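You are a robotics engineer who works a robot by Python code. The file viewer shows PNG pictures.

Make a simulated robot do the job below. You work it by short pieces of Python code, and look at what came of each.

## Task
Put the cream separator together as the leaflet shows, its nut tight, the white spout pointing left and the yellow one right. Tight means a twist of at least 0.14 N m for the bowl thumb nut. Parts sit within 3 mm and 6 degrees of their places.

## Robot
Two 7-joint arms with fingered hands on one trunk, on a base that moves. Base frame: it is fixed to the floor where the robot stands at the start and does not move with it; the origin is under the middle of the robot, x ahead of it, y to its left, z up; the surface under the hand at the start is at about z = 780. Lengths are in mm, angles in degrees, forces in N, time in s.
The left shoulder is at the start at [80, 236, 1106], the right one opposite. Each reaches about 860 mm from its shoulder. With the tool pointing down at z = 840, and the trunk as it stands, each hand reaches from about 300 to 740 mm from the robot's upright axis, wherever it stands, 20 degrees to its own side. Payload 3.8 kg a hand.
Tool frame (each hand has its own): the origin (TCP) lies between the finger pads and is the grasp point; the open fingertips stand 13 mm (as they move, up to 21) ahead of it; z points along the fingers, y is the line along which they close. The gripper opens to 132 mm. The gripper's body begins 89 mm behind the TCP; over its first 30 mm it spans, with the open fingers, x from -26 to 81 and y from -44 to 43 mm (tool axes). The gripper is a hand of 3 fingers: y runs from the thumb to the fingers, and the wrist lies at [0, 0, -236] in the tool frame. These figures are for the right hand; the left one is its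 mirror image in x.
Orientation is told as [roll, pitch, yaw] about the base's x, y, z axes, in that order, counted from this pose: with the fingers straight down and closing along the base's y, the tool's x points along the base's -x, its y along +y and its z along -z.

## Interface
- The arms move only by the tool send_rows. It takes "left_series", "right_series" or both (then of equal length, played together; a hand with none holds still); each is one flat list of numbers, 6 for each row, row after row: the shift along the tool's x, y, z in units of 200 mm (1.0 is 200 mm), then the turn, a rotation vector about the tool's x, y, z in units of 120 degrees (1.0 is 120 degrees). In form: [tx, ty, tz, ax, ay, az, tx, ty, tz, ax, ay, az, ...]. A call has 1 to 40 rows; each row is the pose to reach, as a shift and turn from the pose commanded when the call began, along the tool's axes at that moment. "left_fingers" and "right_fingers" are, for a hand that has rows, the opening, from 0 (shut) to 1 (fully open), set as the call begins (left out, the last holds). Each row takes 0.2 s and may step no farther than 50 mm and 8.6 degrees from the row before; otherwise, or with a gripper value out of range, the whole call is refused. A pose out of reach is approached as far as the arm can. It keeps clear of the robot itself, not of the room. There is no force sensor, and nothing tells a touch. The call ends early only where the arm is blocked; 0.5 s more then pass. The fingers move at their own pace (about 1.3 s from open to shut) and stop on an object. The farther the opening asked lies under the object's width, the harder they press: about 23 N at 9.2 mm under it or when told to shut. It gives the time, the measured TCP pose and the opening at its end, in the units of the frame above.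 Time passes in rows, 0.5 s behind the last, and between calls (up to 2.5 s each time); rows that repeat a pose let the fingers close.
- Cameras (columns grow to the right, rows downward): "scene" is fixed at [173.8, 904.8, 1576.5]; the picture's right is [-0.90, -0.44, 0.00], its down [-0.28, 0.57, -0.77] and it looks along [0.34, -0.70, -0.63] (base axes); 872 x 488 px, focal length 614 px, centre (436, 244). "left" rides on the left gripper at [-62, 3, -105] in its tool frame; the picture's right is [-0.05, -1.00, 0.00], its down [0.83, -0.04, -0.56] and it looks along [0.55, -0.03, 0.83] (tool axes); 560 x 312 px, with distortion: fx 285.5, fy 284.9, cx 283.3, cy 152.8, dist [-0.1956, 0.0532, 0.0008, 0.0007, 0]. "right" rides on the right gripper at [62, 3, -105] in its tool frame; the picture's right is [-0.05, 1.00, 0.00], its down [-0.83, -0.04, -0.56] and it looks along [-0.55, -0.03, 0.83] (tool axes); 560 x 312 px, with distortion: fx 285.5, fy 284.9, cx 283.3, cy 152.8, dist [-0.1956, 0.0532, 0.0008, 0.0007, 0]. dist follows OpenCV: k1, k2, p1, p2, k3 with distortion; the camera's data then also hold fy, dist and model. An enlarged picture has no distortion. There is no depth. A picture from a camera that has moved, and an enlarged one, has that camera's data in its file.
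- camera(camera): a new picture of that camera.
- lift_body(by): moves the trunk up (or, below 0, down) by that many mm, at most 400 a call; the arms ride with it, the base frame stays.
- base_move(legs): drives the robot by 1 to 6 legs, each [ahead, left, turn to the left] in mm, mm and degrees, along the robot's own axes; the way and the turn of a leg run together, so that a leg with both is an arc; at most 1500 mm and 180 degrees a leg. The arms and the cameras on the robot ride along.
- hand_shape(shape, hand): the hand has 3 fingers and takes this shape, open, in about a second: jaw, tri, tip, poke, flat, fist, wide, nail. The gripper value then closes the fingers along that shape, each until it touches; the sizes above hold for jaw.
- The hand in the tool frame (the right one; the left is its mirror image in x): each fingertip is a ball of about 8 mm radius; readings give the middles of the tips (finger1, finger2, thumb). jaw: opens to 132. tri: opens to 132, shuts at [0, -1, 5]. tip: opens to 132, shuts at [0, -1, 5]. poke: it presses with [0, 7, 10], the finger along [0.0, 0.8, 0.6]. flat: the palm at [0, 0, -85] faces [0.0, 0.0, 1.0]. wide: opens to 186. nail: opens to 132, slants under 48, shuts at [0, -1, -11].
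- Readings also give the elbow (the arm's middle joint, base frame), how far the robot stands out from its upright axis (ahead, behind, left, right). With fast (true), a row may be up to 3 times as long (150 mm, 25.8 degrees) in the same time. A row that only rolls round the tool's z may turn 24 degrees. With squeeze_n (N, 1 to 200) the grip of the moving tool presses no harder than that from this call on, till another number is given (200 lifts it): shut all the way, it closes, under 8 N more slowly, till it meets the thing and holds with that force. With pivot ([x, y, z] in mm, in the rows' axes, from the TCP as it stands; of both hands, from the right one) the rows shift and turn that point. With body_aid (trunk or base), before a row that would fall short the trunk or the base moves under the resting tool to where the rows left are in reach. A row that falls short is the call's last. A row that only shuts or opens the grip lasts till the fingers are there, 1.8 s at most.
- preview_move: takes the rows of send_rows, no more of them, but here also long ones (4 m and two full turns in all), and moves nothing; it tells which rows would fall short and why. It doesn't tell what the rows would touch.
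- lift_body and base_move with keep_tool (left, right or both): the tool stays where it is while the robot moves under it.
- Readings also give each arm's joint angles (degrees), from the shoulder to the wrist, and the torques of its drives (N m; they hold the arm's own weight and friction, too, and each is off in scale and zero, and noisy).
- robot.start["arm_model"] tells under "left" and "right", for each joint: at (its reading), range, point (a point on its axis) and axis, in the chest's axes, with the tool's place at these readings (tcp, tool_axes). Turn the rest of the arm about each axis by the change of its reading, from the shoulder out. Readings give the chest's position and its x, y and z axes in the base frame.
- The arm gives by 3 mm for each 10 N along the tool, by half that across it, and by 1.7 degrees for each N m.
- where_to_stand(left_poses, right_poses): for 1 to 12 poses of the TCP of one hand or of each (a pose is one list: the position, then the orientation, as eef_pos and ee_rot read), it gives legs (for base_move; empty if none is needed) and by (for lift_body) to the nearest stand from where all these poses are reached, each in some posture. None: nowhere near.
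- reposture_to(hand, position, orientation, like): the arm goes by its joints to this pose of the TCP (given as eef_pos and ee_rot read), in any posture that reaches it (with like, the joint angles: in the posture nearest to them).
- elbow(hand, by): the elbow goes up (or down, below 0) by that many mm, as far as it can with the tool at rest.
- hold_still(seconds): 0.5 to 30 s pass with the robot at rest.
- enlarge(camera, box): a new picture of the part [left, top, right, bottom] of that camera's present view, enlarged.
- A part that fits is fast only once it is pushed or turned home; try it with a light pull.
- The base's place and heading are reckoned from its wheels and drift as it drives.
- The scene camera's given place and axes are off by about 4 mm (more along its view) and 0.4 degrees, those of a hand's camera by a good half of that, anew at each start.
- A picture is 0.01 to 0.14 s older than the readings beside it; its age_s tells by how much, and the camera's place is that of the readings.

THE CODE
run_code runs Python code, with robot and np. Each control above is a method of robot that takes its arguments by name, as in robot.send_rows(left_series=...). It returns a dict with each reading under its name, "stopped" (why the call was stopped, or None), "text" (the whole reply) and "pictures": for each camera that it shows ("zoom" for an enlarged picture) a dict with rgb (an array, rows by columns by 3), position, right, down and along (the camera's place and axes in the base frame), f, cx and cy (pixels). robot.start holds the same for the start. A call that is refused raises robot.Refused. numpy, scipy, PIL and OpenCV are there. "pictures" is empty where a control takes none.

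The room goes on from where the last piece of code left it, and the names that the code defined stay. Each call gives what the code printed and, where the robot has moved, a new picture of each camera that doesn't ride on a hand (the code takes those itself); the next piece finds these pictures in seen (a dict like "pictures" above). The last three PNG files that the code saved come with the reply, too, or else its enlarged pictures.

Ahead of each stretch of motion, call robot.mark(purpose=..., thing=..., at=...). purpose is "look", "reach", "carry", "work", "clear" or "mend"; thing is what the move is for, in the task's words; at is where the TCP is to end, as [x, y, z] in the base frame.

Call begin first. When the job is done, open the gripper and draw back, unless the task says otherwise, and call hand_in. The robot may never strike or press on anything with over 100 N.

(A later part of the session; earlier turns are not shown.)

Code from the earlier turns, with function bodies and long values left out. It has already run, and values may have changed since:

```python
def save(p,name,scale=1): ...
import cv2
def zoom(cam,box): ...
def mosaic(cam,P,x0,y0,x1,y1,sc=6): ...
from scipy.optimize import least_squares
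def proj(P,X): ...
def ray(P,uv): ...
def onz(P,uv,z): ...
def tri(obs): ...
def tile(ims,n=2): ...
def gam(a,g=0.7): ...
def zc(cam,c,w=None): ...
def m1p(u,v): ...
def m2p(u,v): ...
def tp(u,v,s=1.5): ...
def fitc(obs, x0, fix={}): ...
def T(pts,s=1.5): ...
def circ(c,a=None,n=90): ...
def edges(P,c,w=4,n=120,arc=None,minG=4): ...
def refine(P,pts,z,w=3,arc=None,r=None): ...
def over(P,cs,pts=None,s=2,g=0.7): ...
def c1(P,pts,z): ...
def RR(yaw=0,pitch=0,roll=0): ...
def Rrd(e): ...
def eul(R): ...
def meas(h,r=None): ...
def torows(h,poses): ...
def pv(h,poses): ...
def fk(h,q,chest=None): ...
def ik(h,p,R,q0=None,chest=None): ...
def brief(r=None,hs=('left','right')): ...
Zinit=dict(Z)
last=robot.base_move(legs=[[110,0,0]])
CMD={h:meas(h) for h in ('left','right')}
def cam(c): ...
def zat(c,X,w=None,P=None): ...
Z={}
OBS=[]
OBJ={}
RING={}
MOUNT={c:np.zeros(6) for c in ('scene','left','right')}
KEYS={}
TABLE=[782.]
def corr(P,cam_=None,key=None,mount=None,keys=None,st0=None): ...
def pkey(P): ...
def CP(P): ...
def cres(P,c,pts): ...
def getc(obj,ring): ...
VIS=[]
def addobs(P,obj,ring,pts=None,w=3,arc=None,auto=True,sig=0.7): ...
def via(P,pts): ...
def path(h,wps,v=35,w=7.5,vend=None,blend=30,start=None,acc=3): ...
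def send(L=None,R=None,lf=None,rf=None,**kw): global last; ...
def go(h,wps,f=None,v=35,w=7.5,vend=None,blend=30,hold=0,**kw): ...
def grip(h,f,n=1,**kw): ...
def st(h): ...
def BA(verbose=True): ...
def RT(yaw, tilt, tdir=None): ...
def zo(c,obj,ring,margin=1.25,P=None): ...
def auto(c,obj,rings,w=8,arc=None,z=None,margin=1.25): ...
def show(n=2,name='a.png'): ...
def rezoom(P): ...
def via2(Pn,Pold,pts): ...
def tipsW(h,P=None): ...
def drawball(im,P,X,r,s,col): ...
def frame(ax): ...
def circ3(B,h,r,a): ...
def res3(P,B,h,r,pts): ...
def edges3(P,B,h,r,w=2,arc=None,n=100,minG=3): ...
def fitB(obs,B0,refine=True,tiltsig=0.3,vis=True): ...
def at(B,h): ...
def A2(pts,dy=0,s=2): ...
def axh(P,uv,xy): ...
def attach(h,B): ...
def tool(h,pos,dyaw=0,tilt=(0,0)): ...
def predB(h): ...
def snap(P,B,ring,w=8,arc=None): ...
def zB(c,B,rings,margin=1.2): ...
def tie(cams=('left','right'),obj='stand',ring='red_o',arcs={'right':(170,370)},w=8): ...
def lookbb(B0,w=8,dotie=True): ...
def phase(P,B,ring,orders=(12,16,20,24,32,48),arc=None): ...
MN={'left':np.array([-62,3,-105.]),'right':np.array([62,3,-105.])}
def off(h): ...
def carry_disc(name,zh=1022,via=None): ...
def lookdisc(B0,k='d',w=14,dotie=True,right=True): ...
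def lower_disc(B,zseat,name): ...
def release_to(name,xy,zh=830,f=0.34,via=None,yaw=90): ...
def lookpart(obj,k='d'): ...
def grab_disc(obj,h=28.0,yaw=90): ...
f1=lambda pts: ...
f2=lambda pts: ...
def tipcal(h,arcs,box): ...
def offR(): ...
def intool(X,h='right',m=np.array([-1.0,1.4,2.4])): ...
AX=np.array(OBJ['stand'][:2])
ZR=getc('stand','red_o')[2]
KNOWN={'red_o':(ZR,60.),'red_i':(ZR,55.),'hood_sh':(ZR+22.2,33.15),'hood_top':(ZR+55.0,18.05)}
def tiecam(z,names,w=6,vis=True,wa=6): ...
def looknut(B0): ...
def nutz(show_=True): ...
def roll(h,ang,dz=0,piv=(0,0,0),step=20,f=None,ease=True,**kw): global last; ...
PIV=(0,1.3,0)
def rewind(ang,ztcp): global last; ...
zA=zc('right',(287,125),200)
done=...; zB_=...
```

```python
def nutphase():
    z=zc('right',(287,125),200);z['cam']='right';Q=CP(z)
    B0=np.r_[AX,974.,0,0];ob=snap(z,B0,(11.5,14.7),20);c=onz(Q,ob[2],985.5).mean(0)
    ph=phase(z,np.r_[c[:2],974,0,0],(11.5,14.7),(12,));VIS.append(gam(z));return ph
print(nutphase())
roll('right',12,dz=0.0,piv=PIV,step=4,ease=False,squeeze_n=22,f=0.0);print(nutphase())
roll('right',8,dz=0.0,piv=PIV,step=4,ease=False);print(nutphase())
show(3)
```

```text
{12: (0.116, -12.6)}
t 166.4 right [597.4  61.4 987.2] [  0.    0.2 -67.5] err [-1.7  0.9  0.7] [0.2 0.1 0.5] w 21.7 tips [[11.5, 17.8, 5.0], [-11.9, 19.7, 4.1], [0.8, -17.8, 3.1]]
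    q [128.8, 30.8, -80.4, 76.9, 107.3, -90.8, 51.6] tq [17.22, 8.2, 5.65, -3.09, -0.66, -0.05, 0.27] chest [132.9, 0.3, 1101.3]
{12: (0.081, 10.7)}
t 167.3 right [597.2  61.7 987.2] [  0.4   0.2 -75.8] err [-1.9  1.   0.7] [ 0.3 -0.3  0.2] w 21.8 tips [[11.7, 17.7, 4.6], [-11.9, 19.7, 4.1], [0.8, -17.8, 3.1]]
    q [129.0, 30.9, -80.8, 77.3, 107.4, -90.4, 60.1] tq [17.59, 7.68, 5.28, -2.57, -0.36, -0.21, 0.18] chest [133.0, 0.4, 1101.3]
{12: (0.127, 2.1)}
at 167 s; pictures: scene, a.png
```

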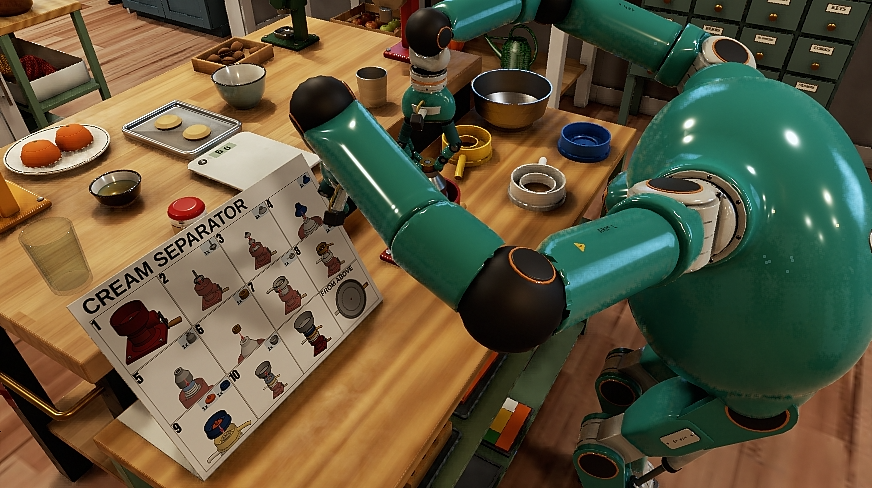

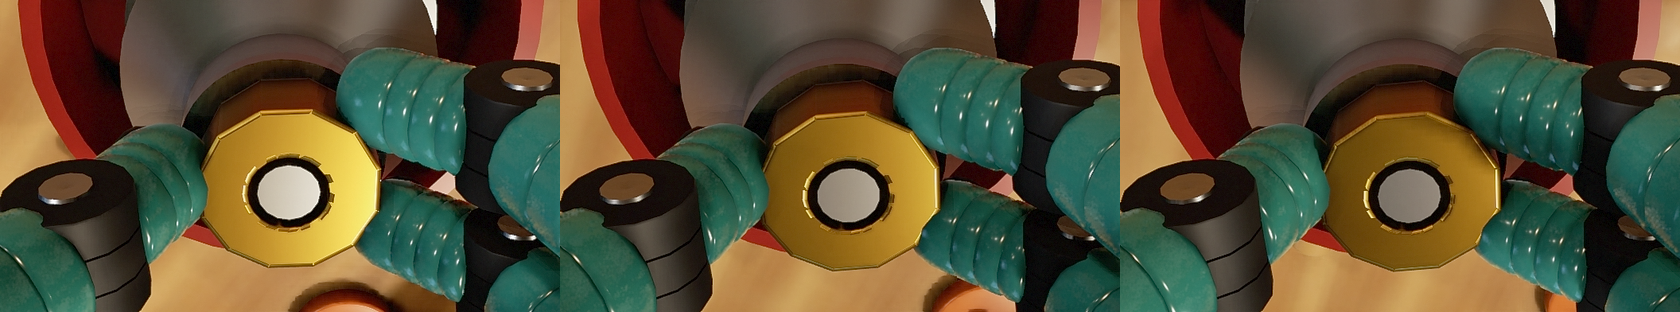

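```python
def postphase():
    z=zc('right',(291,138),94);z['cam']='right';Q=CP(z)
    B0=np.r_[AX,881.5,0,0];ob=snap(z,B0,(104.7,4.97),30);B=fitB([ob],B0,tiltsig=0.001)
    return phase(z,B,(104.7,4.97),(16,))
print(postphase())
P=cam('right');VIS.append(cv2.resize(gam(P),None,fx=1.5,fy=1.5));P=cam('left');VIS.append(cv2.resize(gam(P),None,fx=1.5,fy=1.5))
zs=zat('scene',(600,20,900));VIS.append(gam(zs));show()
```

```text
B [598.6  59.2 883.1] tilt deg [0. 0.] res [(24, 0.69)]
{16: (0.06, 0.9)}
at 167 s; pictures: a.png
```

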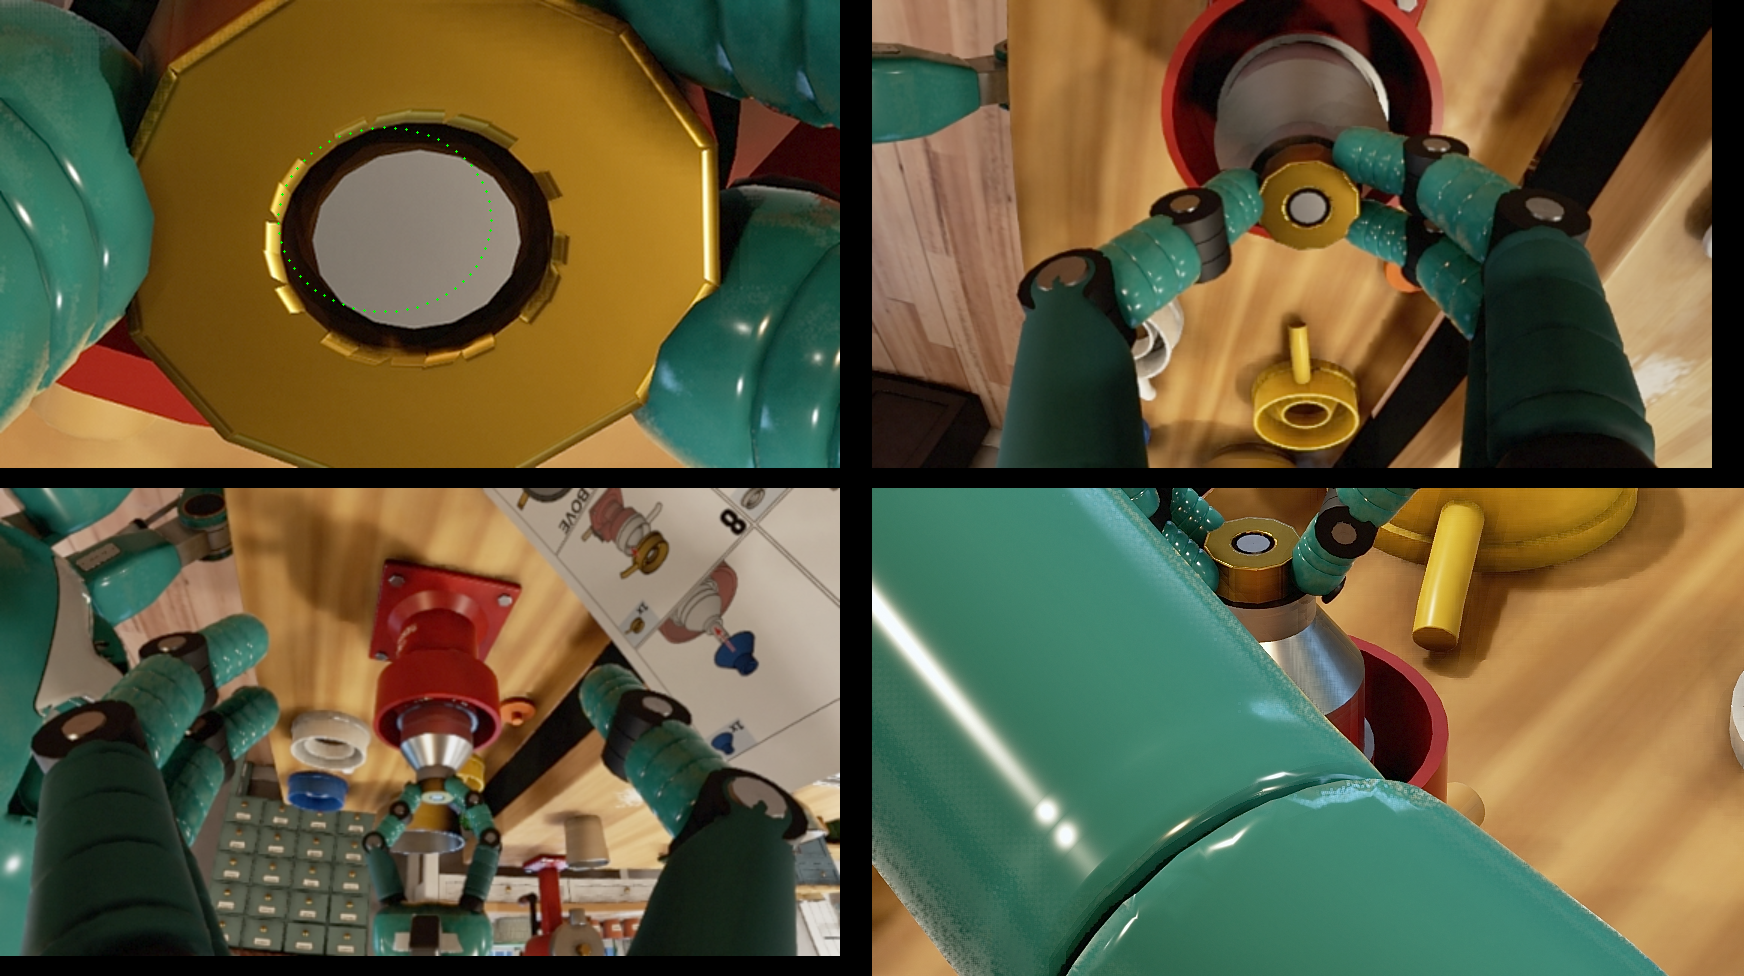

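```python
def postphase(pts=None):
    z=zc('right',(291,138),94);z['cam']='right';Q=CP(z)
    g=z['rgb'].astype(float)
    B0=np.r_[AX,881.5,0,0]
    if pts is None: pts=T([(314,240),(420,149),(521,240),(415,328)])
    B=fitB([(z,(104.7,4.97),pts)],B0,tiltsig=0.001)
    return phase(z,B,(104.7,4.97),(16,))
print(postphase());show()
r=robot.hold_still(seconds=0.5);last=r;print(r['right_joint torques'])
```

```text
B [600.7  56.7 880. ] tilt deg [ 0. -0.] res [(100, 0.27)]
{16: (0.037, 10.4)}
[17.35, 7.65, 5.31, -2.92, -0.37, -0.3, 0.22]
at 168 s; pictures: scene, a.png
```

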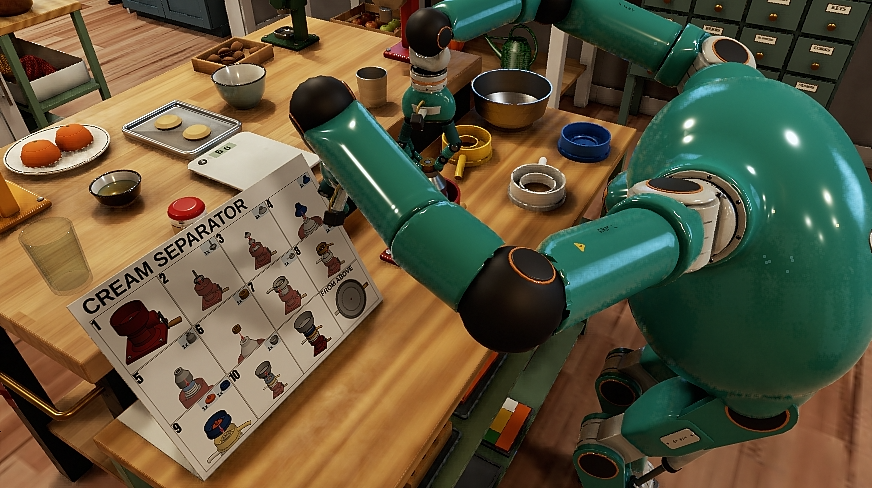

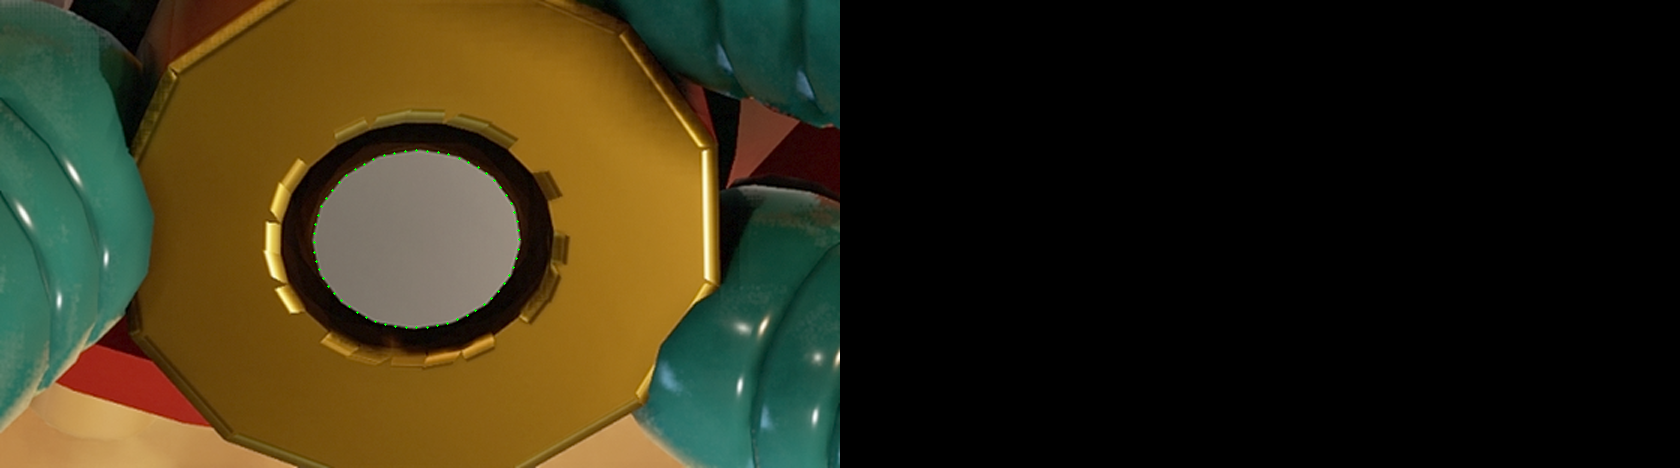

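```python
roll('right',10,dz=0.0,piv=PIV,step=4,ease=False);print(nutphase())
z=zc('right',(291,138),94);g=z['rgb'].astype(float)
def postpts(z):
    g=z['rgb'].astype(int);m=((np.abs(g[...,0]-g[...,2])<0.25*g[...,0]+6)&(g.sum(2)>150)).astype(np.uint8)
    n,lab,stt,cen=cv2.connectedComponentsWithStats(m);k=lab[160,280]
    c=max(cv2.findContours((lab==k).astype(np.uint8),cv2.RETR_EXTERNAL,cv2.CHAIN_APPROX_NONE)[0],key=len)[:,0].astype(float)+.5
    return c[::12]
print(postphase(postpts(z)));show()
```

```text
t 168.8 right [598.   62.3 986.4] [  0.1   0.3 -85.9] err [-1.1  1.4 -0.1] [ 0.3 -0.1  0.1] w 21.4 tips [[11.8, 14.9, 5.5], [-12.6, 20.5, 4.9], [0.8, -17.8, 3.1]]
    q [130.5, 31.1, -82.6, 77.1, 109.0, -89.3, 69.7] tq [16.94, 7.03, 5.45, -2.49, 0.07, -1.03, 0.16] chest [133.6, -0.0, 1099.4]
{12: (0.084, 14.1)}
B [599.   52.8 881.3] tilt deg [ 0. -0.] res [(100, 0.37)]
{16: (0.038, -10.9)}
at 169 s; pictures: scene, a.png
```

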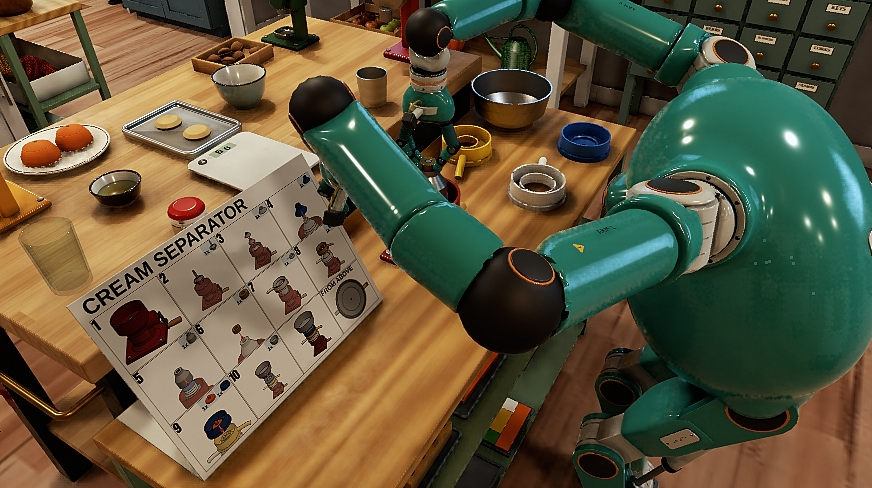

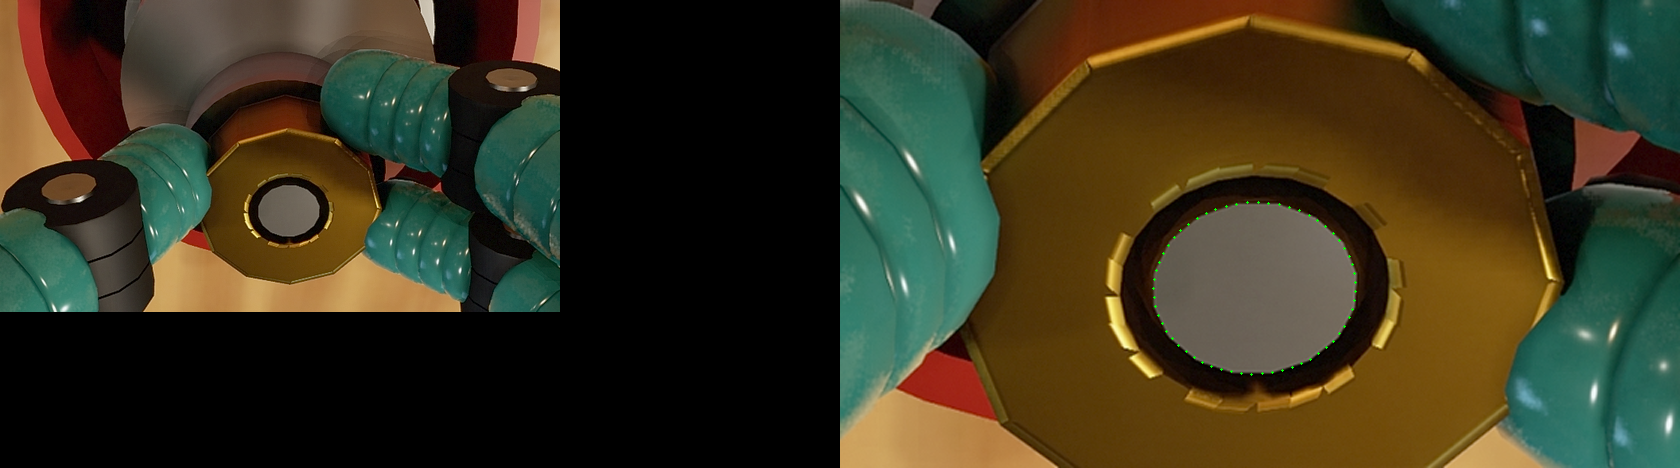

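```python
robot.mark(purpose='clear',thing='bowl thumb nut',at=[AX[0],AX[1],990.])
grip('right',0.34)
z=zc('right',(291,138),94);print(postphase(postpts(z)));print(nutphase())
z3=zc('right',(283,75),300);z3['cam']='right';tiecam(z3,['red_o','red_i'],5)
z=zc('right',(291,138),94);print(postphase(postpts(z)))
nutz();show()
```

```text
t 170.1 right [596.8  60.9 987. ] [ -0.1   0.1 -86.1] err [-2.3  0.   0.5] [ 0.1  0.1 -0.1] w 45.4 tips [[11.9, 30.7, 4.7], [-11.8, 30.3, 5.2], [0.3, -31.1, 3.6]]
    q [130.5, 31.1, -82.7, 77.1, 109.2, -89.5, 69.8] tq [17.92, 5.54, 6.09, -2.22, 0.06, 0.14, -0.03] chest [133.5, -0.5, 1099.4]
B [598.7  56.4 880.4] tilt deg [-0.  0.] res [(100, 0.26)]
{16: (0.039, -10.9)}
{12: (0.063, 2.4)}
tie right [1.6 4.6 0.5] [ 2. -0.  0.] [(62, 0.2), (64, 0.23)]
B [600.3  61.  880.8] tilt deg [-0.  0.] res [(100, 0.27)]
{16: (0.039, -10.9)}
left key [-0.6 -0.4 -0.2]
at 170 s; pictures: scene, a.png
```

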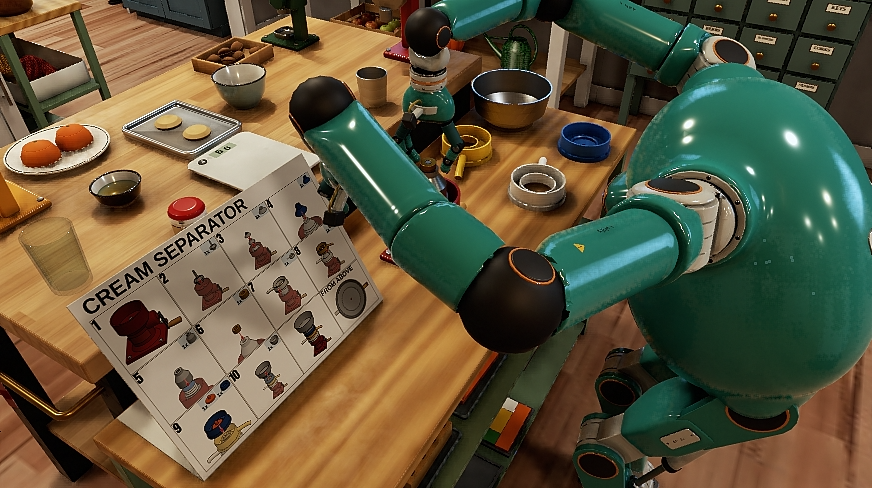

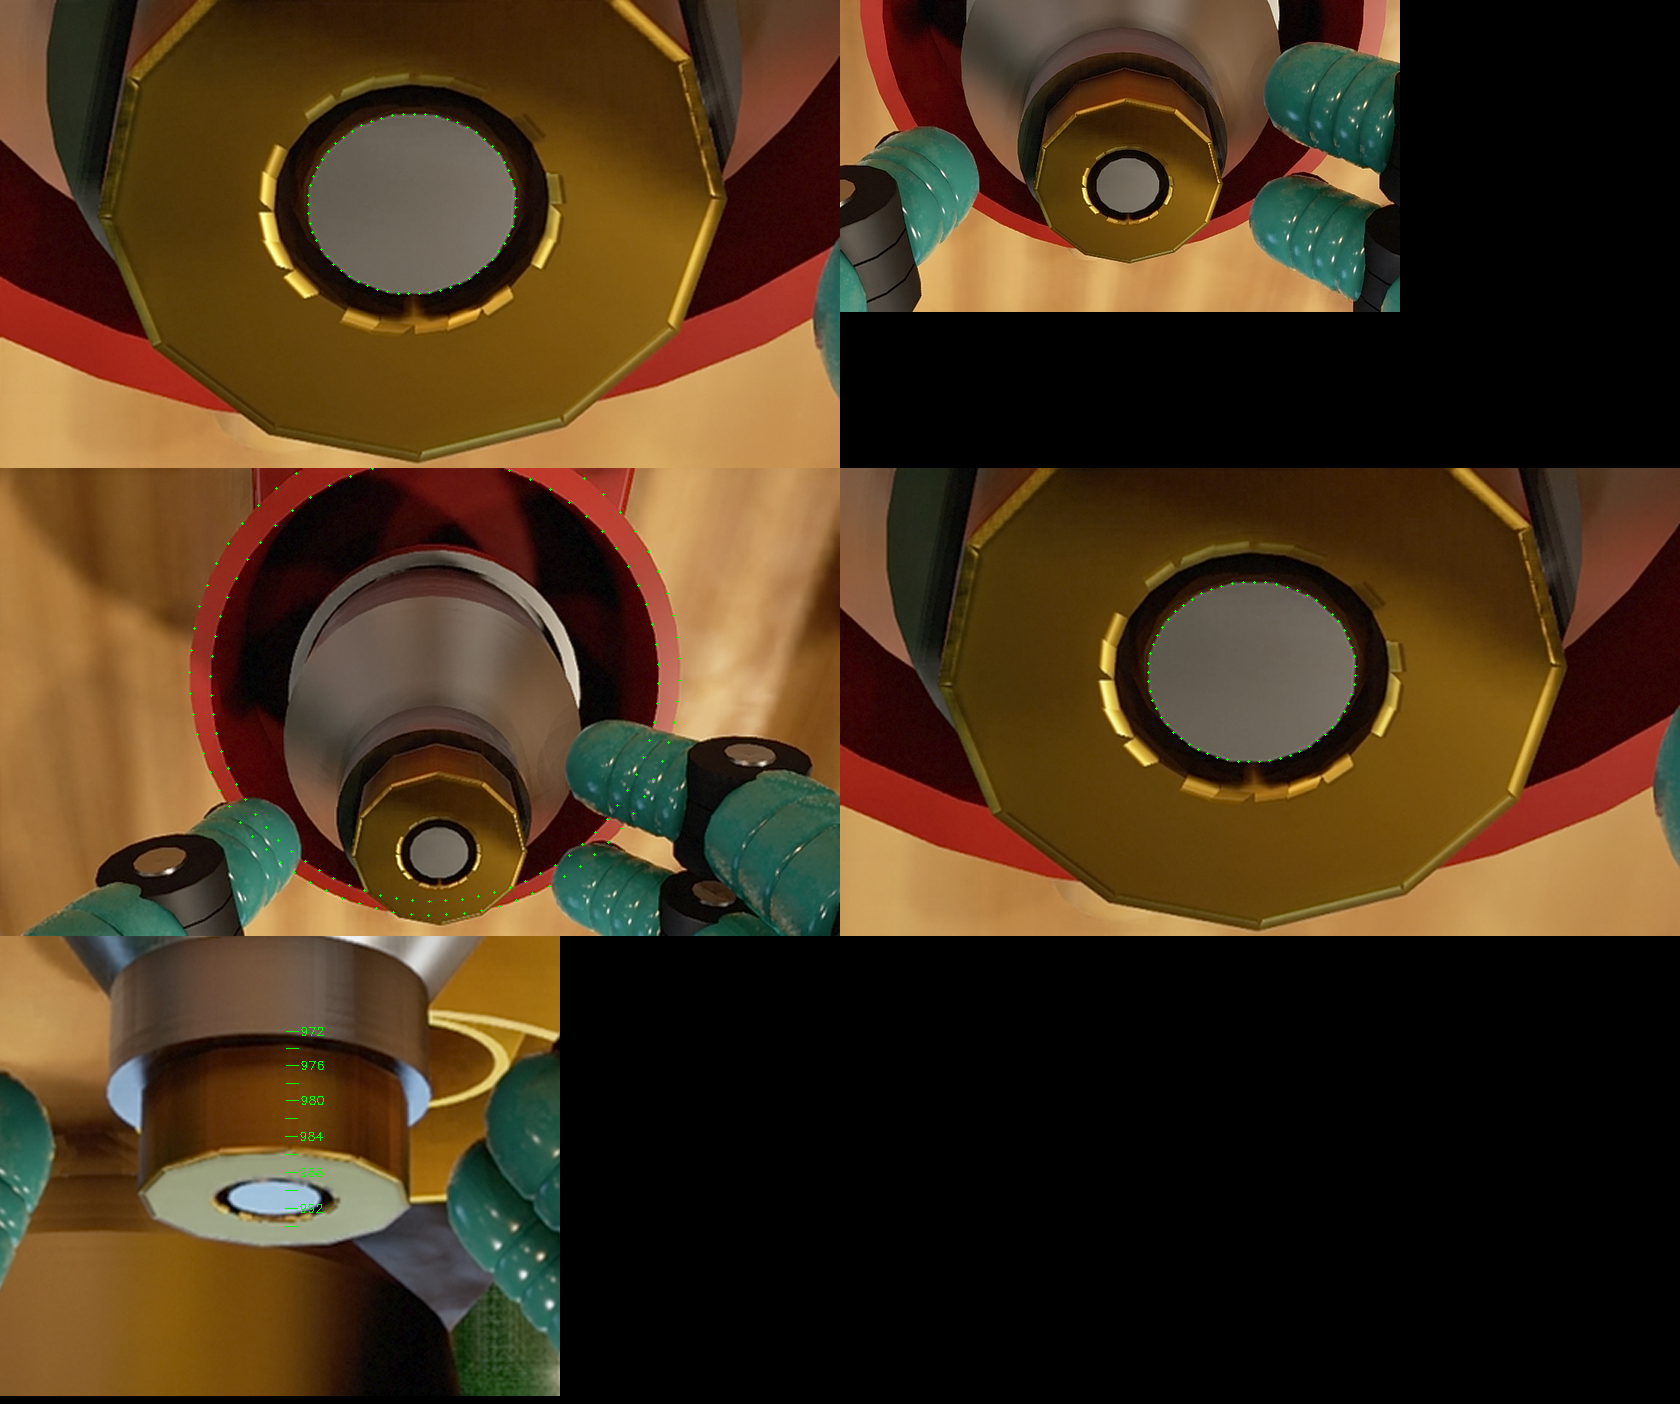

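```python
robot.mark(purpose='work',thing='bowl',at=[AX[0],AX[1],987.])
grip('right',0.0,squeeze_n=8)
roll('right',-6.5,piv=PIV,step=2.2,ease=False)
z=zc('right',(291,138),94);print(postphase(postpts(z)));show()
```

```text
t 171.8 right [596.7  61.1 986.8] [ -0.1   0.1 -86.1] err [-2.4  0.2  0.3] [ 0.1  0.1 -0.1] w 23.9 tips [[12.2, 19.7, 4.9], [-11.6, 19.6, 5.2], [-0.1, -20.2, 3.5]]
    q [130.5, 31.1, -82.7, 77.1, 109.2, -89.5, 69.8] tq [17.81, 5.97, 5.98, -1.99, 0.06, 0.1, 0.02] chest [133.5, -0.5, 1099.4]
t 172.9 right [596.8  60.4 986.8] [  0.   -0.1 -79.6] err [-2.3 -0.3  0.3] [-0.1 -0.  -0.1] w 23.8 tips [[12.0, 18.6, 5.0], [-11.6, 19.6, 5.2], [-0.1, -20.2, 3.5]]
    q [129.9, 31.1, -81.8, 77.2, 108.5, -90.1, 63.4] tq [18.03, 5.92, 5.87, -2.32, 0.11, 0.09, -0.06] chest [133.5, -0.5, 1099.4]
B [600.   55.2 879.7] tilt deg [-0.  0.] res [(100, 0.26)]
{16: (0.038, -6.7)}
at 173 s; pictures: scene, a.png
```

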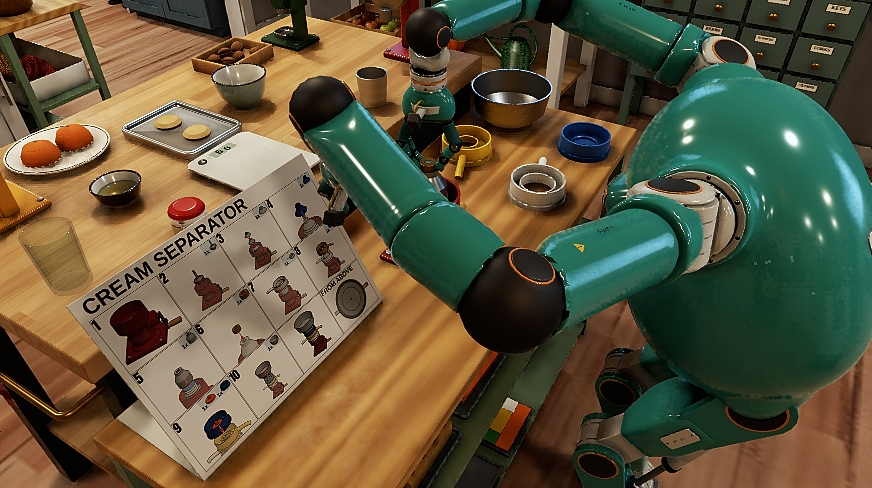

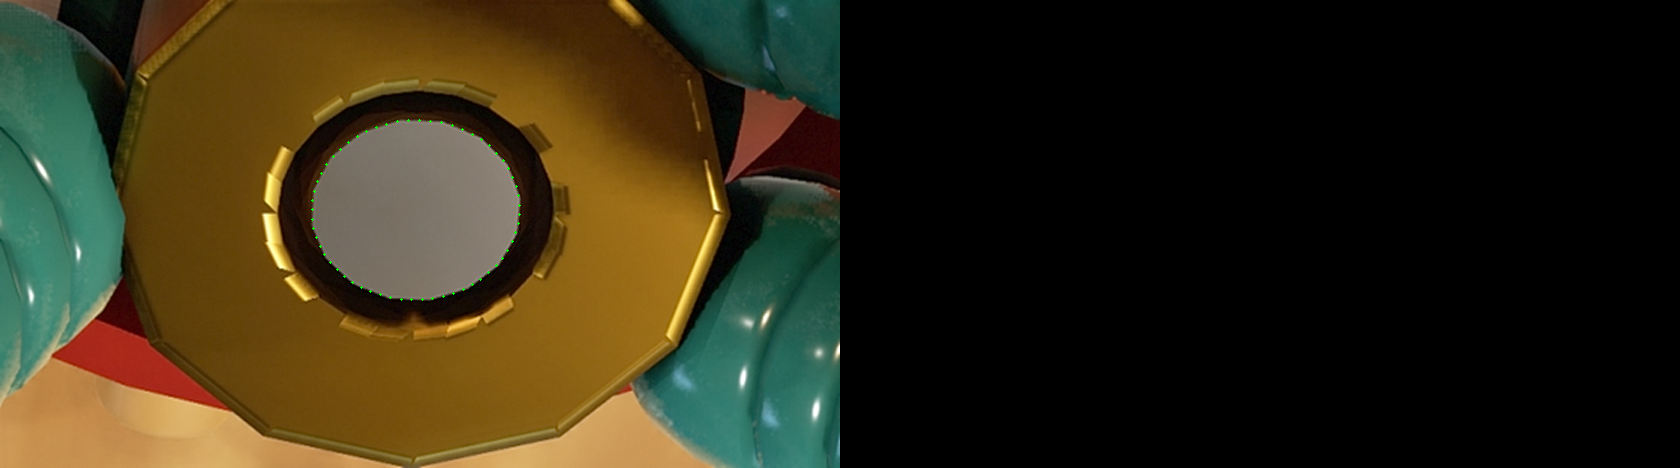

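```python
def spoutdir(obs,c):
    X,res=tri([(CP(P),uv) for P,uv in obs]);d=X[:2]-np.array(c[:2]);return X,np.degrees(np.arctan2(d[1],d[0])),np.linalg.norm(d),np.array(res)
print(spoutdir([(Z['r_wh'],tp(170,1248)),(Zinit['r_wh'],tp(175,338)),(Z['s_wh'],(690/1.5,150/1.5))],OBJ['wh']))
print(spoutdir([(Z['r_ye'],tp(757,562)),(Zinit['s_sp'],(1232/2,165/2))],OBJ['ye']))
for P,o,r in ((Z['r_wh'],'wh','wh_o'),(Z['l_wh'],'wh','wh_o'),(Z['r_ye'],'ye','ye_o')):
    print(o,phase(P,np.r_[OBJ[o][:2],TABLE[0],0,0],r,orders=(32,36,40,48)))
print(RING['wh_o'],RING['ye_o'],RING['ch_o'],OBJ['wh'],OBJ['ye'])
```

```text
(array([ 496.5, -348.1,  787.7]), np.float64(-77.93049166858583), np.float64(132.98811228703127), array([0.3, 0.2, 0.3]))
(array([ 648.4, -188.2,  789.1]), np.float64(105.68551529638714), np.float64(130.6611191371559), array([0.1, 0.1]))
wh {32: (0.004, -5.2), 36: (0.011, -0.6), 40: (0.077, 2.7), 48: (0.007, -0.3)}
wh {32: (0.002, 4.7), 36: (0.004, -2.0), 40: (0.074, 2.9), 48: (0.001, -3.6)}
ye {32: (0.006, 2.6), 36: (0.007, -0.8), 40: (0.077, -2.5), 48: (0.006, 3.2)}
[np.float64(43.988742558643075), np.float64(59.96774291951538)] [np.float64(43.79055377826044), np.float64(60.002812659530676)] [np.float64(43.77229105173048), np.float64(59.94272929196864)] [np.float64(468.6993682256001), np.float64(-218.04697077283328), None] [np.float64(683.684405067848), np.float64(-313.9658977542089), None]
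at 173 s; pictures: none, as the robot has not moved
```

```python
p,R=CMD['right'];d=np.array(OBJ['wh'][:2]);YW=-78.2
robot.mark(purpose='clear',thing='bowl thumb nut',at=[AX[0],AX[1],1020.])
send(R=[(p,R)],rf=0.36)
robot.mark(purpose='reach',thing='white spout',at=[d[0],d[1],815.])
go('right',[((p[0],p[1],1025),RR(YW)),((520,-110,1005),RR(YW)),((*d,920),RR(YW)),((*d,865),RR(YW))],f=1.0,v=36,blend=28,vend=6)
RING['wh_i']=[44,57];RING['wh_t']=[38,39]
z=zo('right','wh','wh_o',1.15);save(gam(z),'b.png',2)
KEYS.pop(pkey(z),None);auto('right','wh','wh_o',w=16,z=z);nutz();show()
```

```text
t 177.7 right [ 468.5 -218.3  865.9] [ -0.1   0.  -78.4] err [-0.2 -0.3  0.9] [-0.   0.1 -0.2] w 130.3 tips [[12.8, 72.9, 4.8], [-11.7, 74.4, 5.1], [-0.5, -74.6, 4.2]]
    q [107.9, 83.9, -85.1, 135.9, 92.9, -76.4, 64.0] tq [10.48, 3.42, 5.46, -1.23, 0.03, 0.15, -0.04] chest [134.3, -0.5, 1101.4]
wh wh_o [ 466.5 -222.2  822.7   60.1] 0.07 20
left key [-0.7  0.2 -0.2]
at 178 s; pictures: scene, b.png, a.png
```

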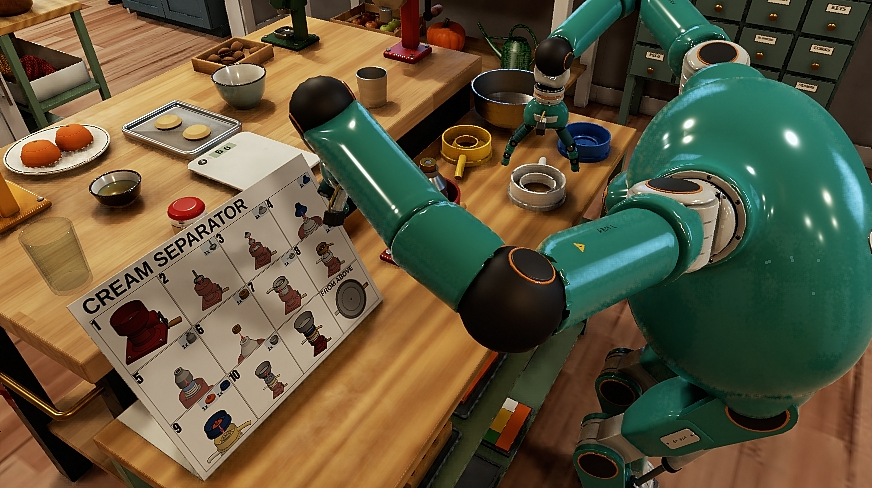

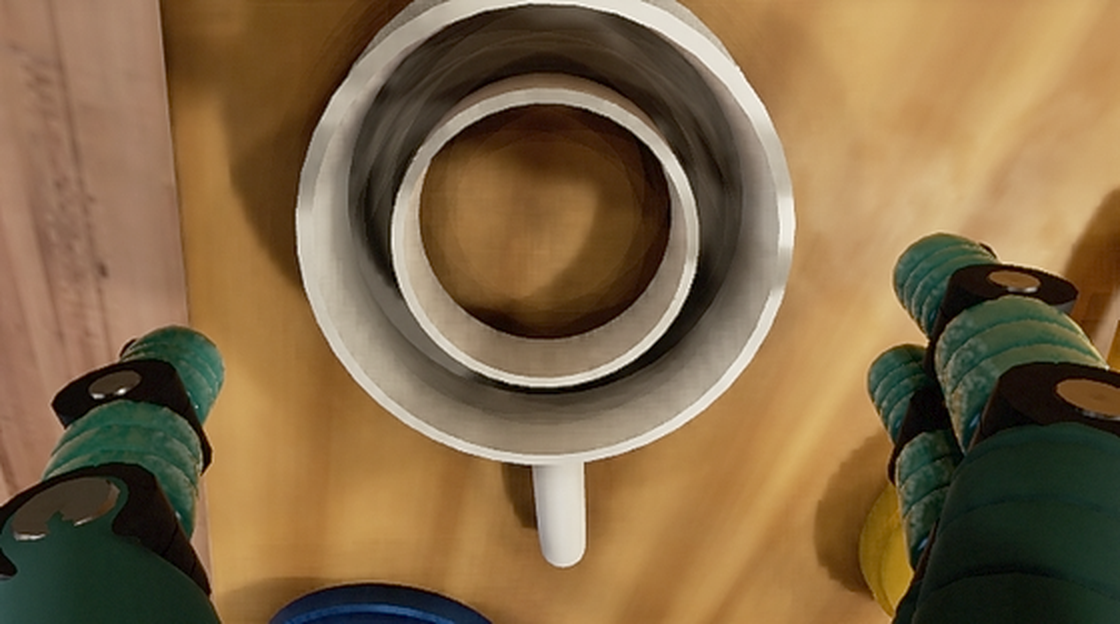

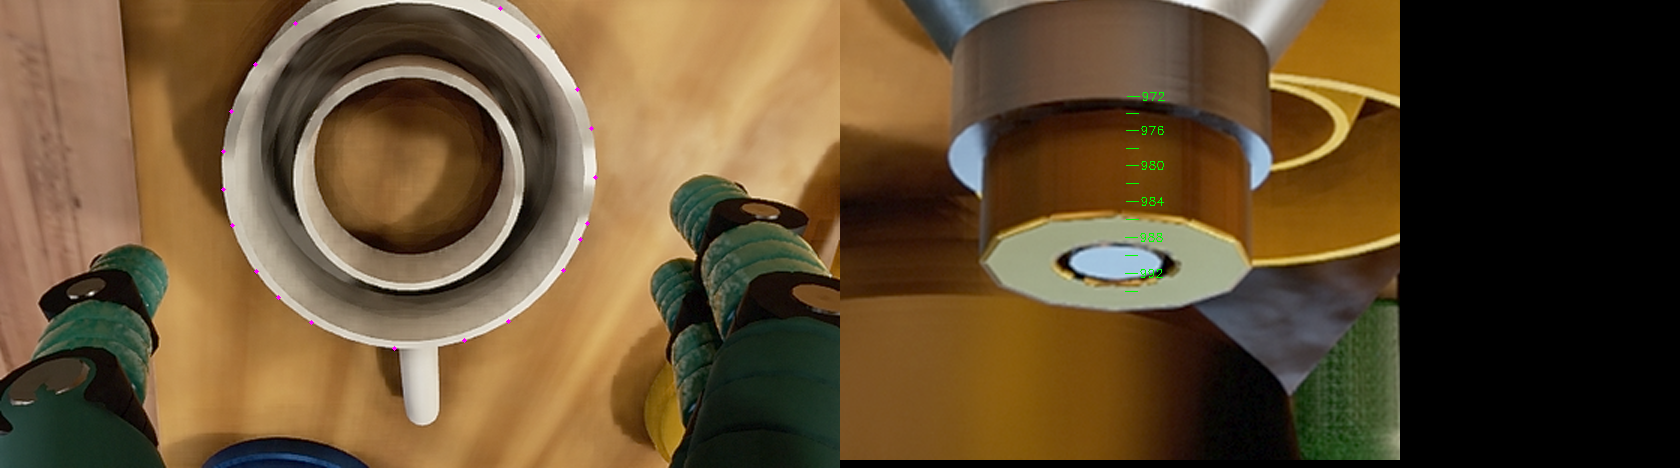

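```python
OBS[:]=[o for o in OBS if o['key']!=pkey(z)]
MOUNT['right'][:3]=[-0.9,0.8,1.6]
def relR(z,B):
    """shift that brings the right TCP over B (this picture's frame)"""
    k=KEYS.get(pkey(z),np.zeros(6));tcp=z['position']+k[:3]-CMD['right'][1]@MN['right'];return B[:3]-tcp
B0=np.r_[OBJ['wh'][:2],TABLE[0],0,0]
B=fitB([snap(z,B0,(44,60),10)],B0,tiltsig=0.002);d=relR(z,B);print(d)
X=onz(CP(z),A2([(393,235),(545,87),(699,235),(545,387)]),B[2]+38);print('inner tube',X.mean(0),np.linalg.norm(X-X.mean(0),axis=1))
RING['wh_t']=[38,39]
for hh in (34,36,38,40,42): print(hh,c1(CP(z),A2([(393,235),(545,87),(699,235),(545,387),(437,130),(655,130)]),B[2]+hh)[0])
g=CMD['right'][0]+d+[0,0,37]-0.2*RR(YW)[:,1];print(g)
VIS.clear()
if np.linalg.norm(d[:2])<4:
    send(R=path('right',[((g[0],g[1],845),RR(YW)),(g,RR(YW))],v=18,blend=8,vend=3));st('right')
    grip('right',0.0,squeeze_n=12)
    save(gam(cam('right')),'a.png',2)
```

```text
B [ 467.2 -219.   779.4] tilt deg [0. 0.] res [(86, 0.06)]
[ -1.6   0.8 -85.7]
inner tube [ 466.5 -213.8  817.4] [37.8 35.8 38.  41.5]
34 [ 467.3 -218.   813.4   39.6]
36 [ 467.2 -217.3  815.4   39. ]
38 [ 467.  -216.5  817.4   38.5]
40 [ 466.9 -215.8  819.4   38. ]
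42 [ 466.8 -215.   821.4   37.5]
[ 466.9 -217.3  816.3]
t 179.4 right [ 466.1 -216.8  814.6] [ -0.1   0.  -78.4] err [-0.8  0.5 -1.7] [-0.   0.1 -0.2] w 130.3 tips [[12.8, 72.9, 4.8], [-11.7, 74.4, 5.1], [-0.5, -74.6, 4.2]]
    q [102.3, 80.4, -89.4, 135.0, 83.9, -71.7, 66.8] tq [11.04, 5.02, 5.16, -0.09, 0.0, 0.17, 0.02] chest [134.4, 0.4, 1102.9]
t 180.8 right [ 466.1 -216.8  815.1] [ -0.1   0.  -78.4] err [-0.8  0.5 -1.2] [-0.   0.1 -0.2] w 115.2 tips [[11.6, 63.6, 6.5], [-11.7, 64.3, 5.3], [0.0, -65.5, 4.2]]
    q [102.4, 80.4, -89.4, 135.1, 84.0, -71.8, 66.7] tq [11.3, 4.92, 4.98, -0.61, -0.06, 0.16, -0.09] chest [134.4, 0.4, 1102.9]
at 181 s; pictures: scene, a.png
```

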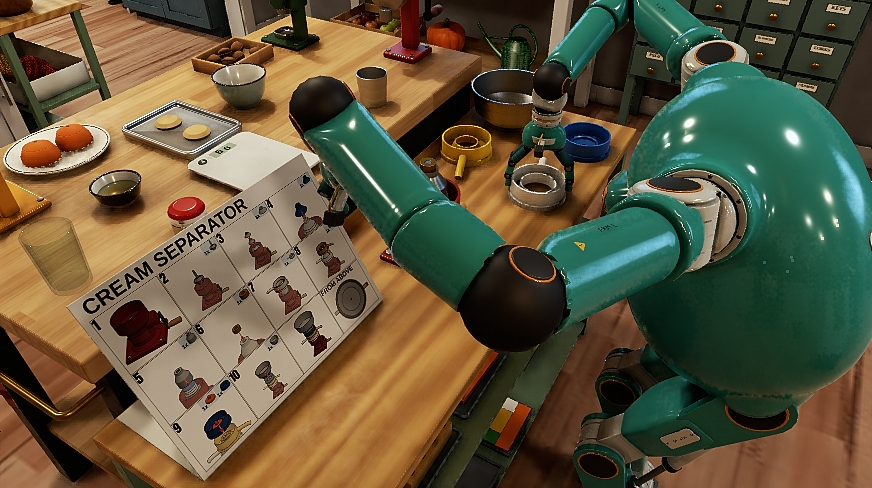

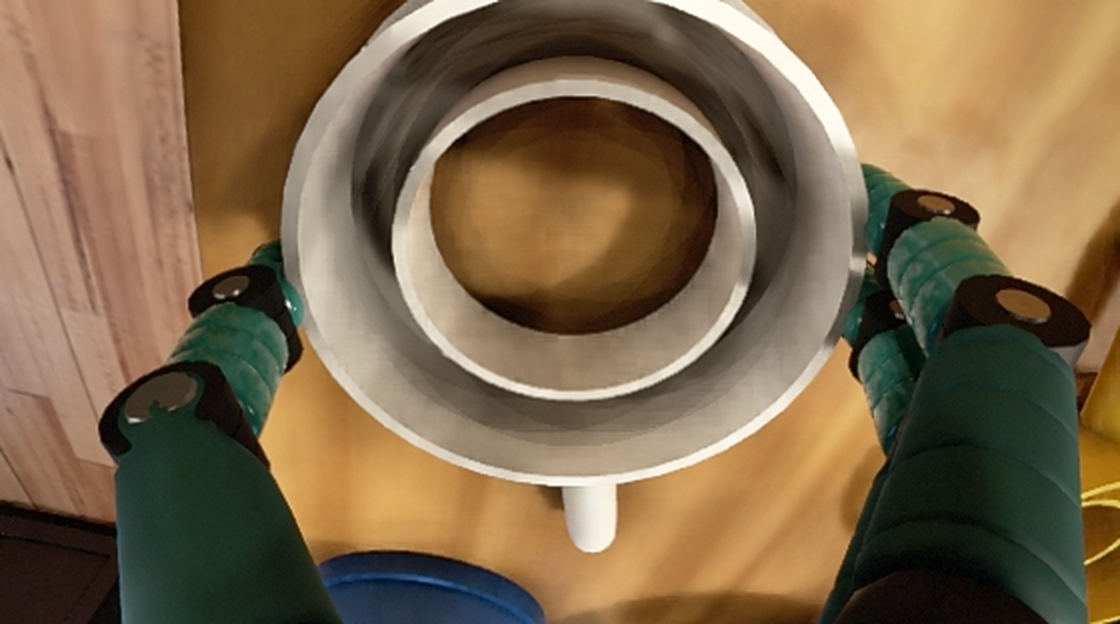

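```python
p0=CMD['right'][0];Y1=85.7
ps=path('right',[((p0[0],p0[1],880),RR(YW)),((505,-150,1042),RR(-10)),((AX[0],AX[1],1042),RR(Y1)),((AX[0],AX[1],995),RR(Y1))],v=34,w=8,blend=30,vend=4)
t=pv('right',ps);print(t,len(ps))
if t.startswith('every'):
    robot.mark(purpose='carry',thing='white spout',at=[AX[0],AX[1],948.])
    send(R=ps);st('right')
    save(tile([gam(cam('left')),gam(cam('right'))],1),'a.png',2)
```

```text
every row is in reach
right fingertips at the last pose, as now bent (base frame): [[535.0, 54.0, 989.0], [536.0, 78.0, 989.0], [665.0, 56.0, 990.0]] 29
t 186.9 right [599.   61.3 995.9] [-0.6 -0.1 85.7] err [-1.3  0.3  0.9] [ 0.1 -0.6 -0. ] w 114.1 tips [[11.6, 63.6, 6.5], [-11.7, 64.3, 5.3], [0.0, -65.5, 4.2]]
    q [123.1, 29.1, -70.1, 76.4, 99.4, -98.2, -100.2] tq [18.71, 5.51, 6.44, -1.41, 0.05, 0.1, 0.02] chest [134.3, 0.4, 1103.4]
at 187 s; pictures: scene, a.png
```

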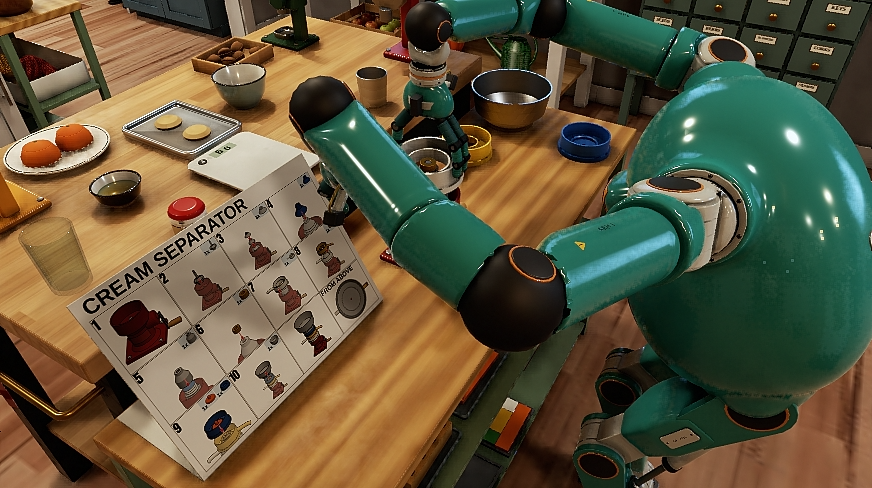

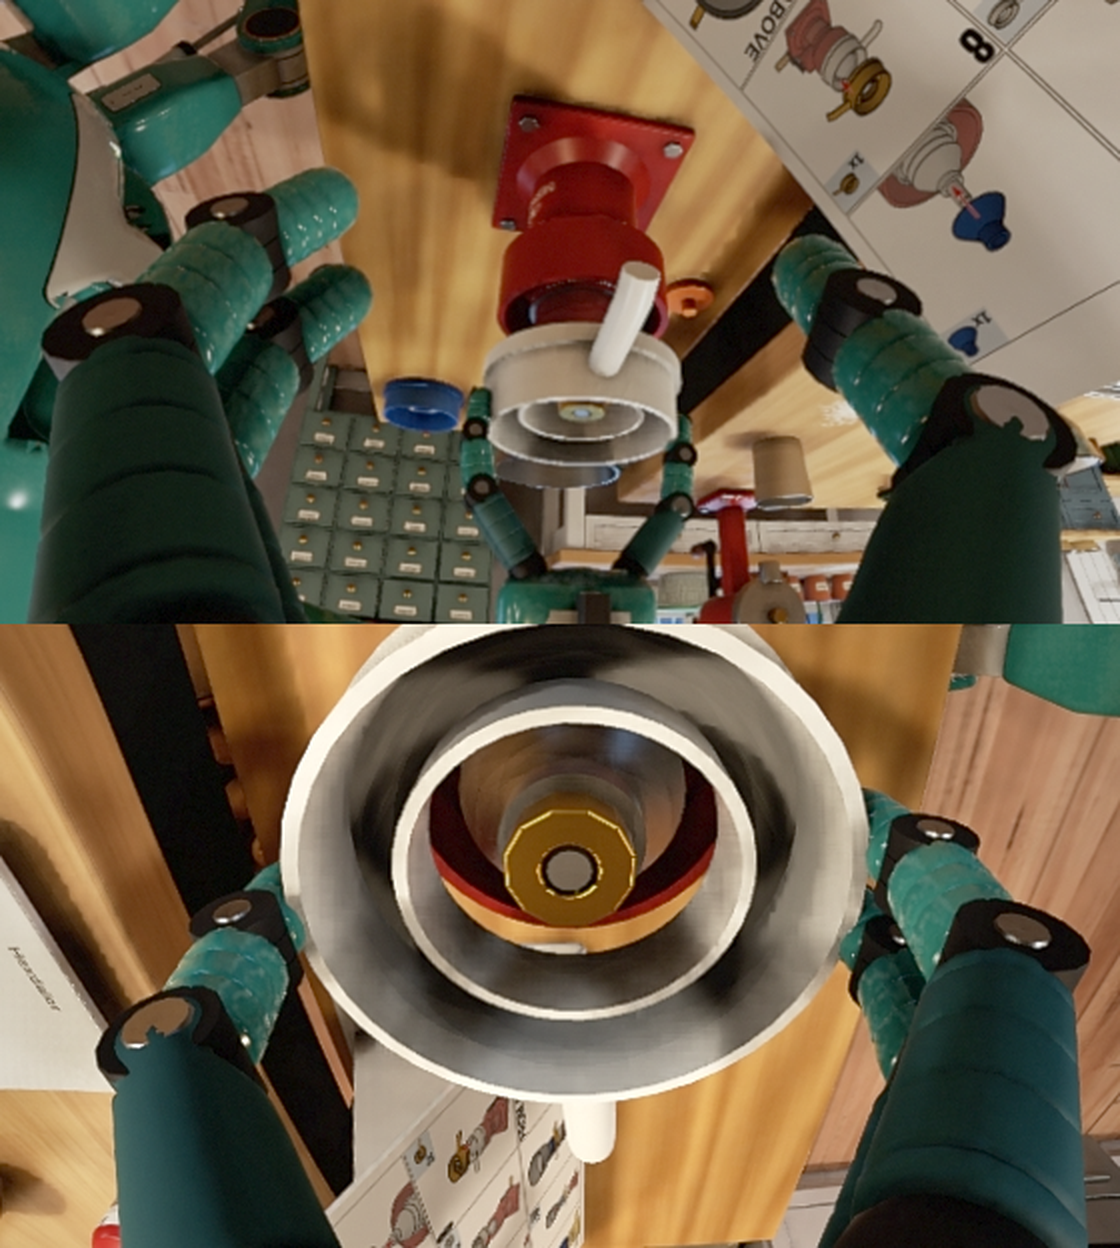

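```python
KNOWN['post']=(ZR+67.5,4.97);KNOWN['nut']=(ZR+66.4,14.6)
def tieL(arcs=((15,165),),names=('red_o',),k0v=(-1.0,.4,0.),zc_=930,wz=130):
    zl3=zat('left',(*AX,zc_),wz);k0=pkey(zl3);k=np.r_[k0v,0,0,0];Bs=np.r_[AX,0,0,0]
    rings=[(KNOWN[n],a) for n,a in zip(names,arcs)]
    for ww in (7,3,1.5):
        Q=corr(zl3,key=k0,keys={k0:k});E=[edges3(Q,Bs,h,r,ww,arc) for (h,r),arc in rings]
        f=lambda t:np.concatenate([res3(corr(zl3,key=k0,keys={k0:np.r_[t,0,0,0]}),Bs,h,r,e)*.3 for ((h,r),arc),e in zip(rings,E)]+[(t-k0v)/1*.3])
        k=np.r_[least_squares(f,k[:3],loss='soft_l1',f_scale=0.2).x,0,0,0]
    KEYS[k0]=k;print('left key',k[:3]);VIS.append(over(CP(zl3),[np.r_[AX,h,r] for (h,r),_ in rings],s=1.5))
def tieR():
    z=zc('right',(285,115),180);z['cam']='right';KEYS.pop(pkey(z),None)
    X=np.r_[AX,KNOWN['post'][0]];z=zat('right',X,110)
    tiecam(z,['post','nut'],4,wa=3)
tieR();tieL(arcs=((-10,190),))
zr=zc('right',(285,135),380);zr['cam']='right';zl=zat('left',(*AX,985),130)
save(tile([cv2.resize(gam(zr),None,fx=1.5,fy=1.5),cv2.resize(gam(zl),None,fx=1.5,fy=1.5)]+VIS),'a.png');VIS.clear()
```

```text
tie right [-0.6  1.3  0.3] [-3. -1.  0.] [(96, 0.22), (27, 0.8)]
left key [-1.2  1.   0.6]
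at 187 s; pictures: a.png
```

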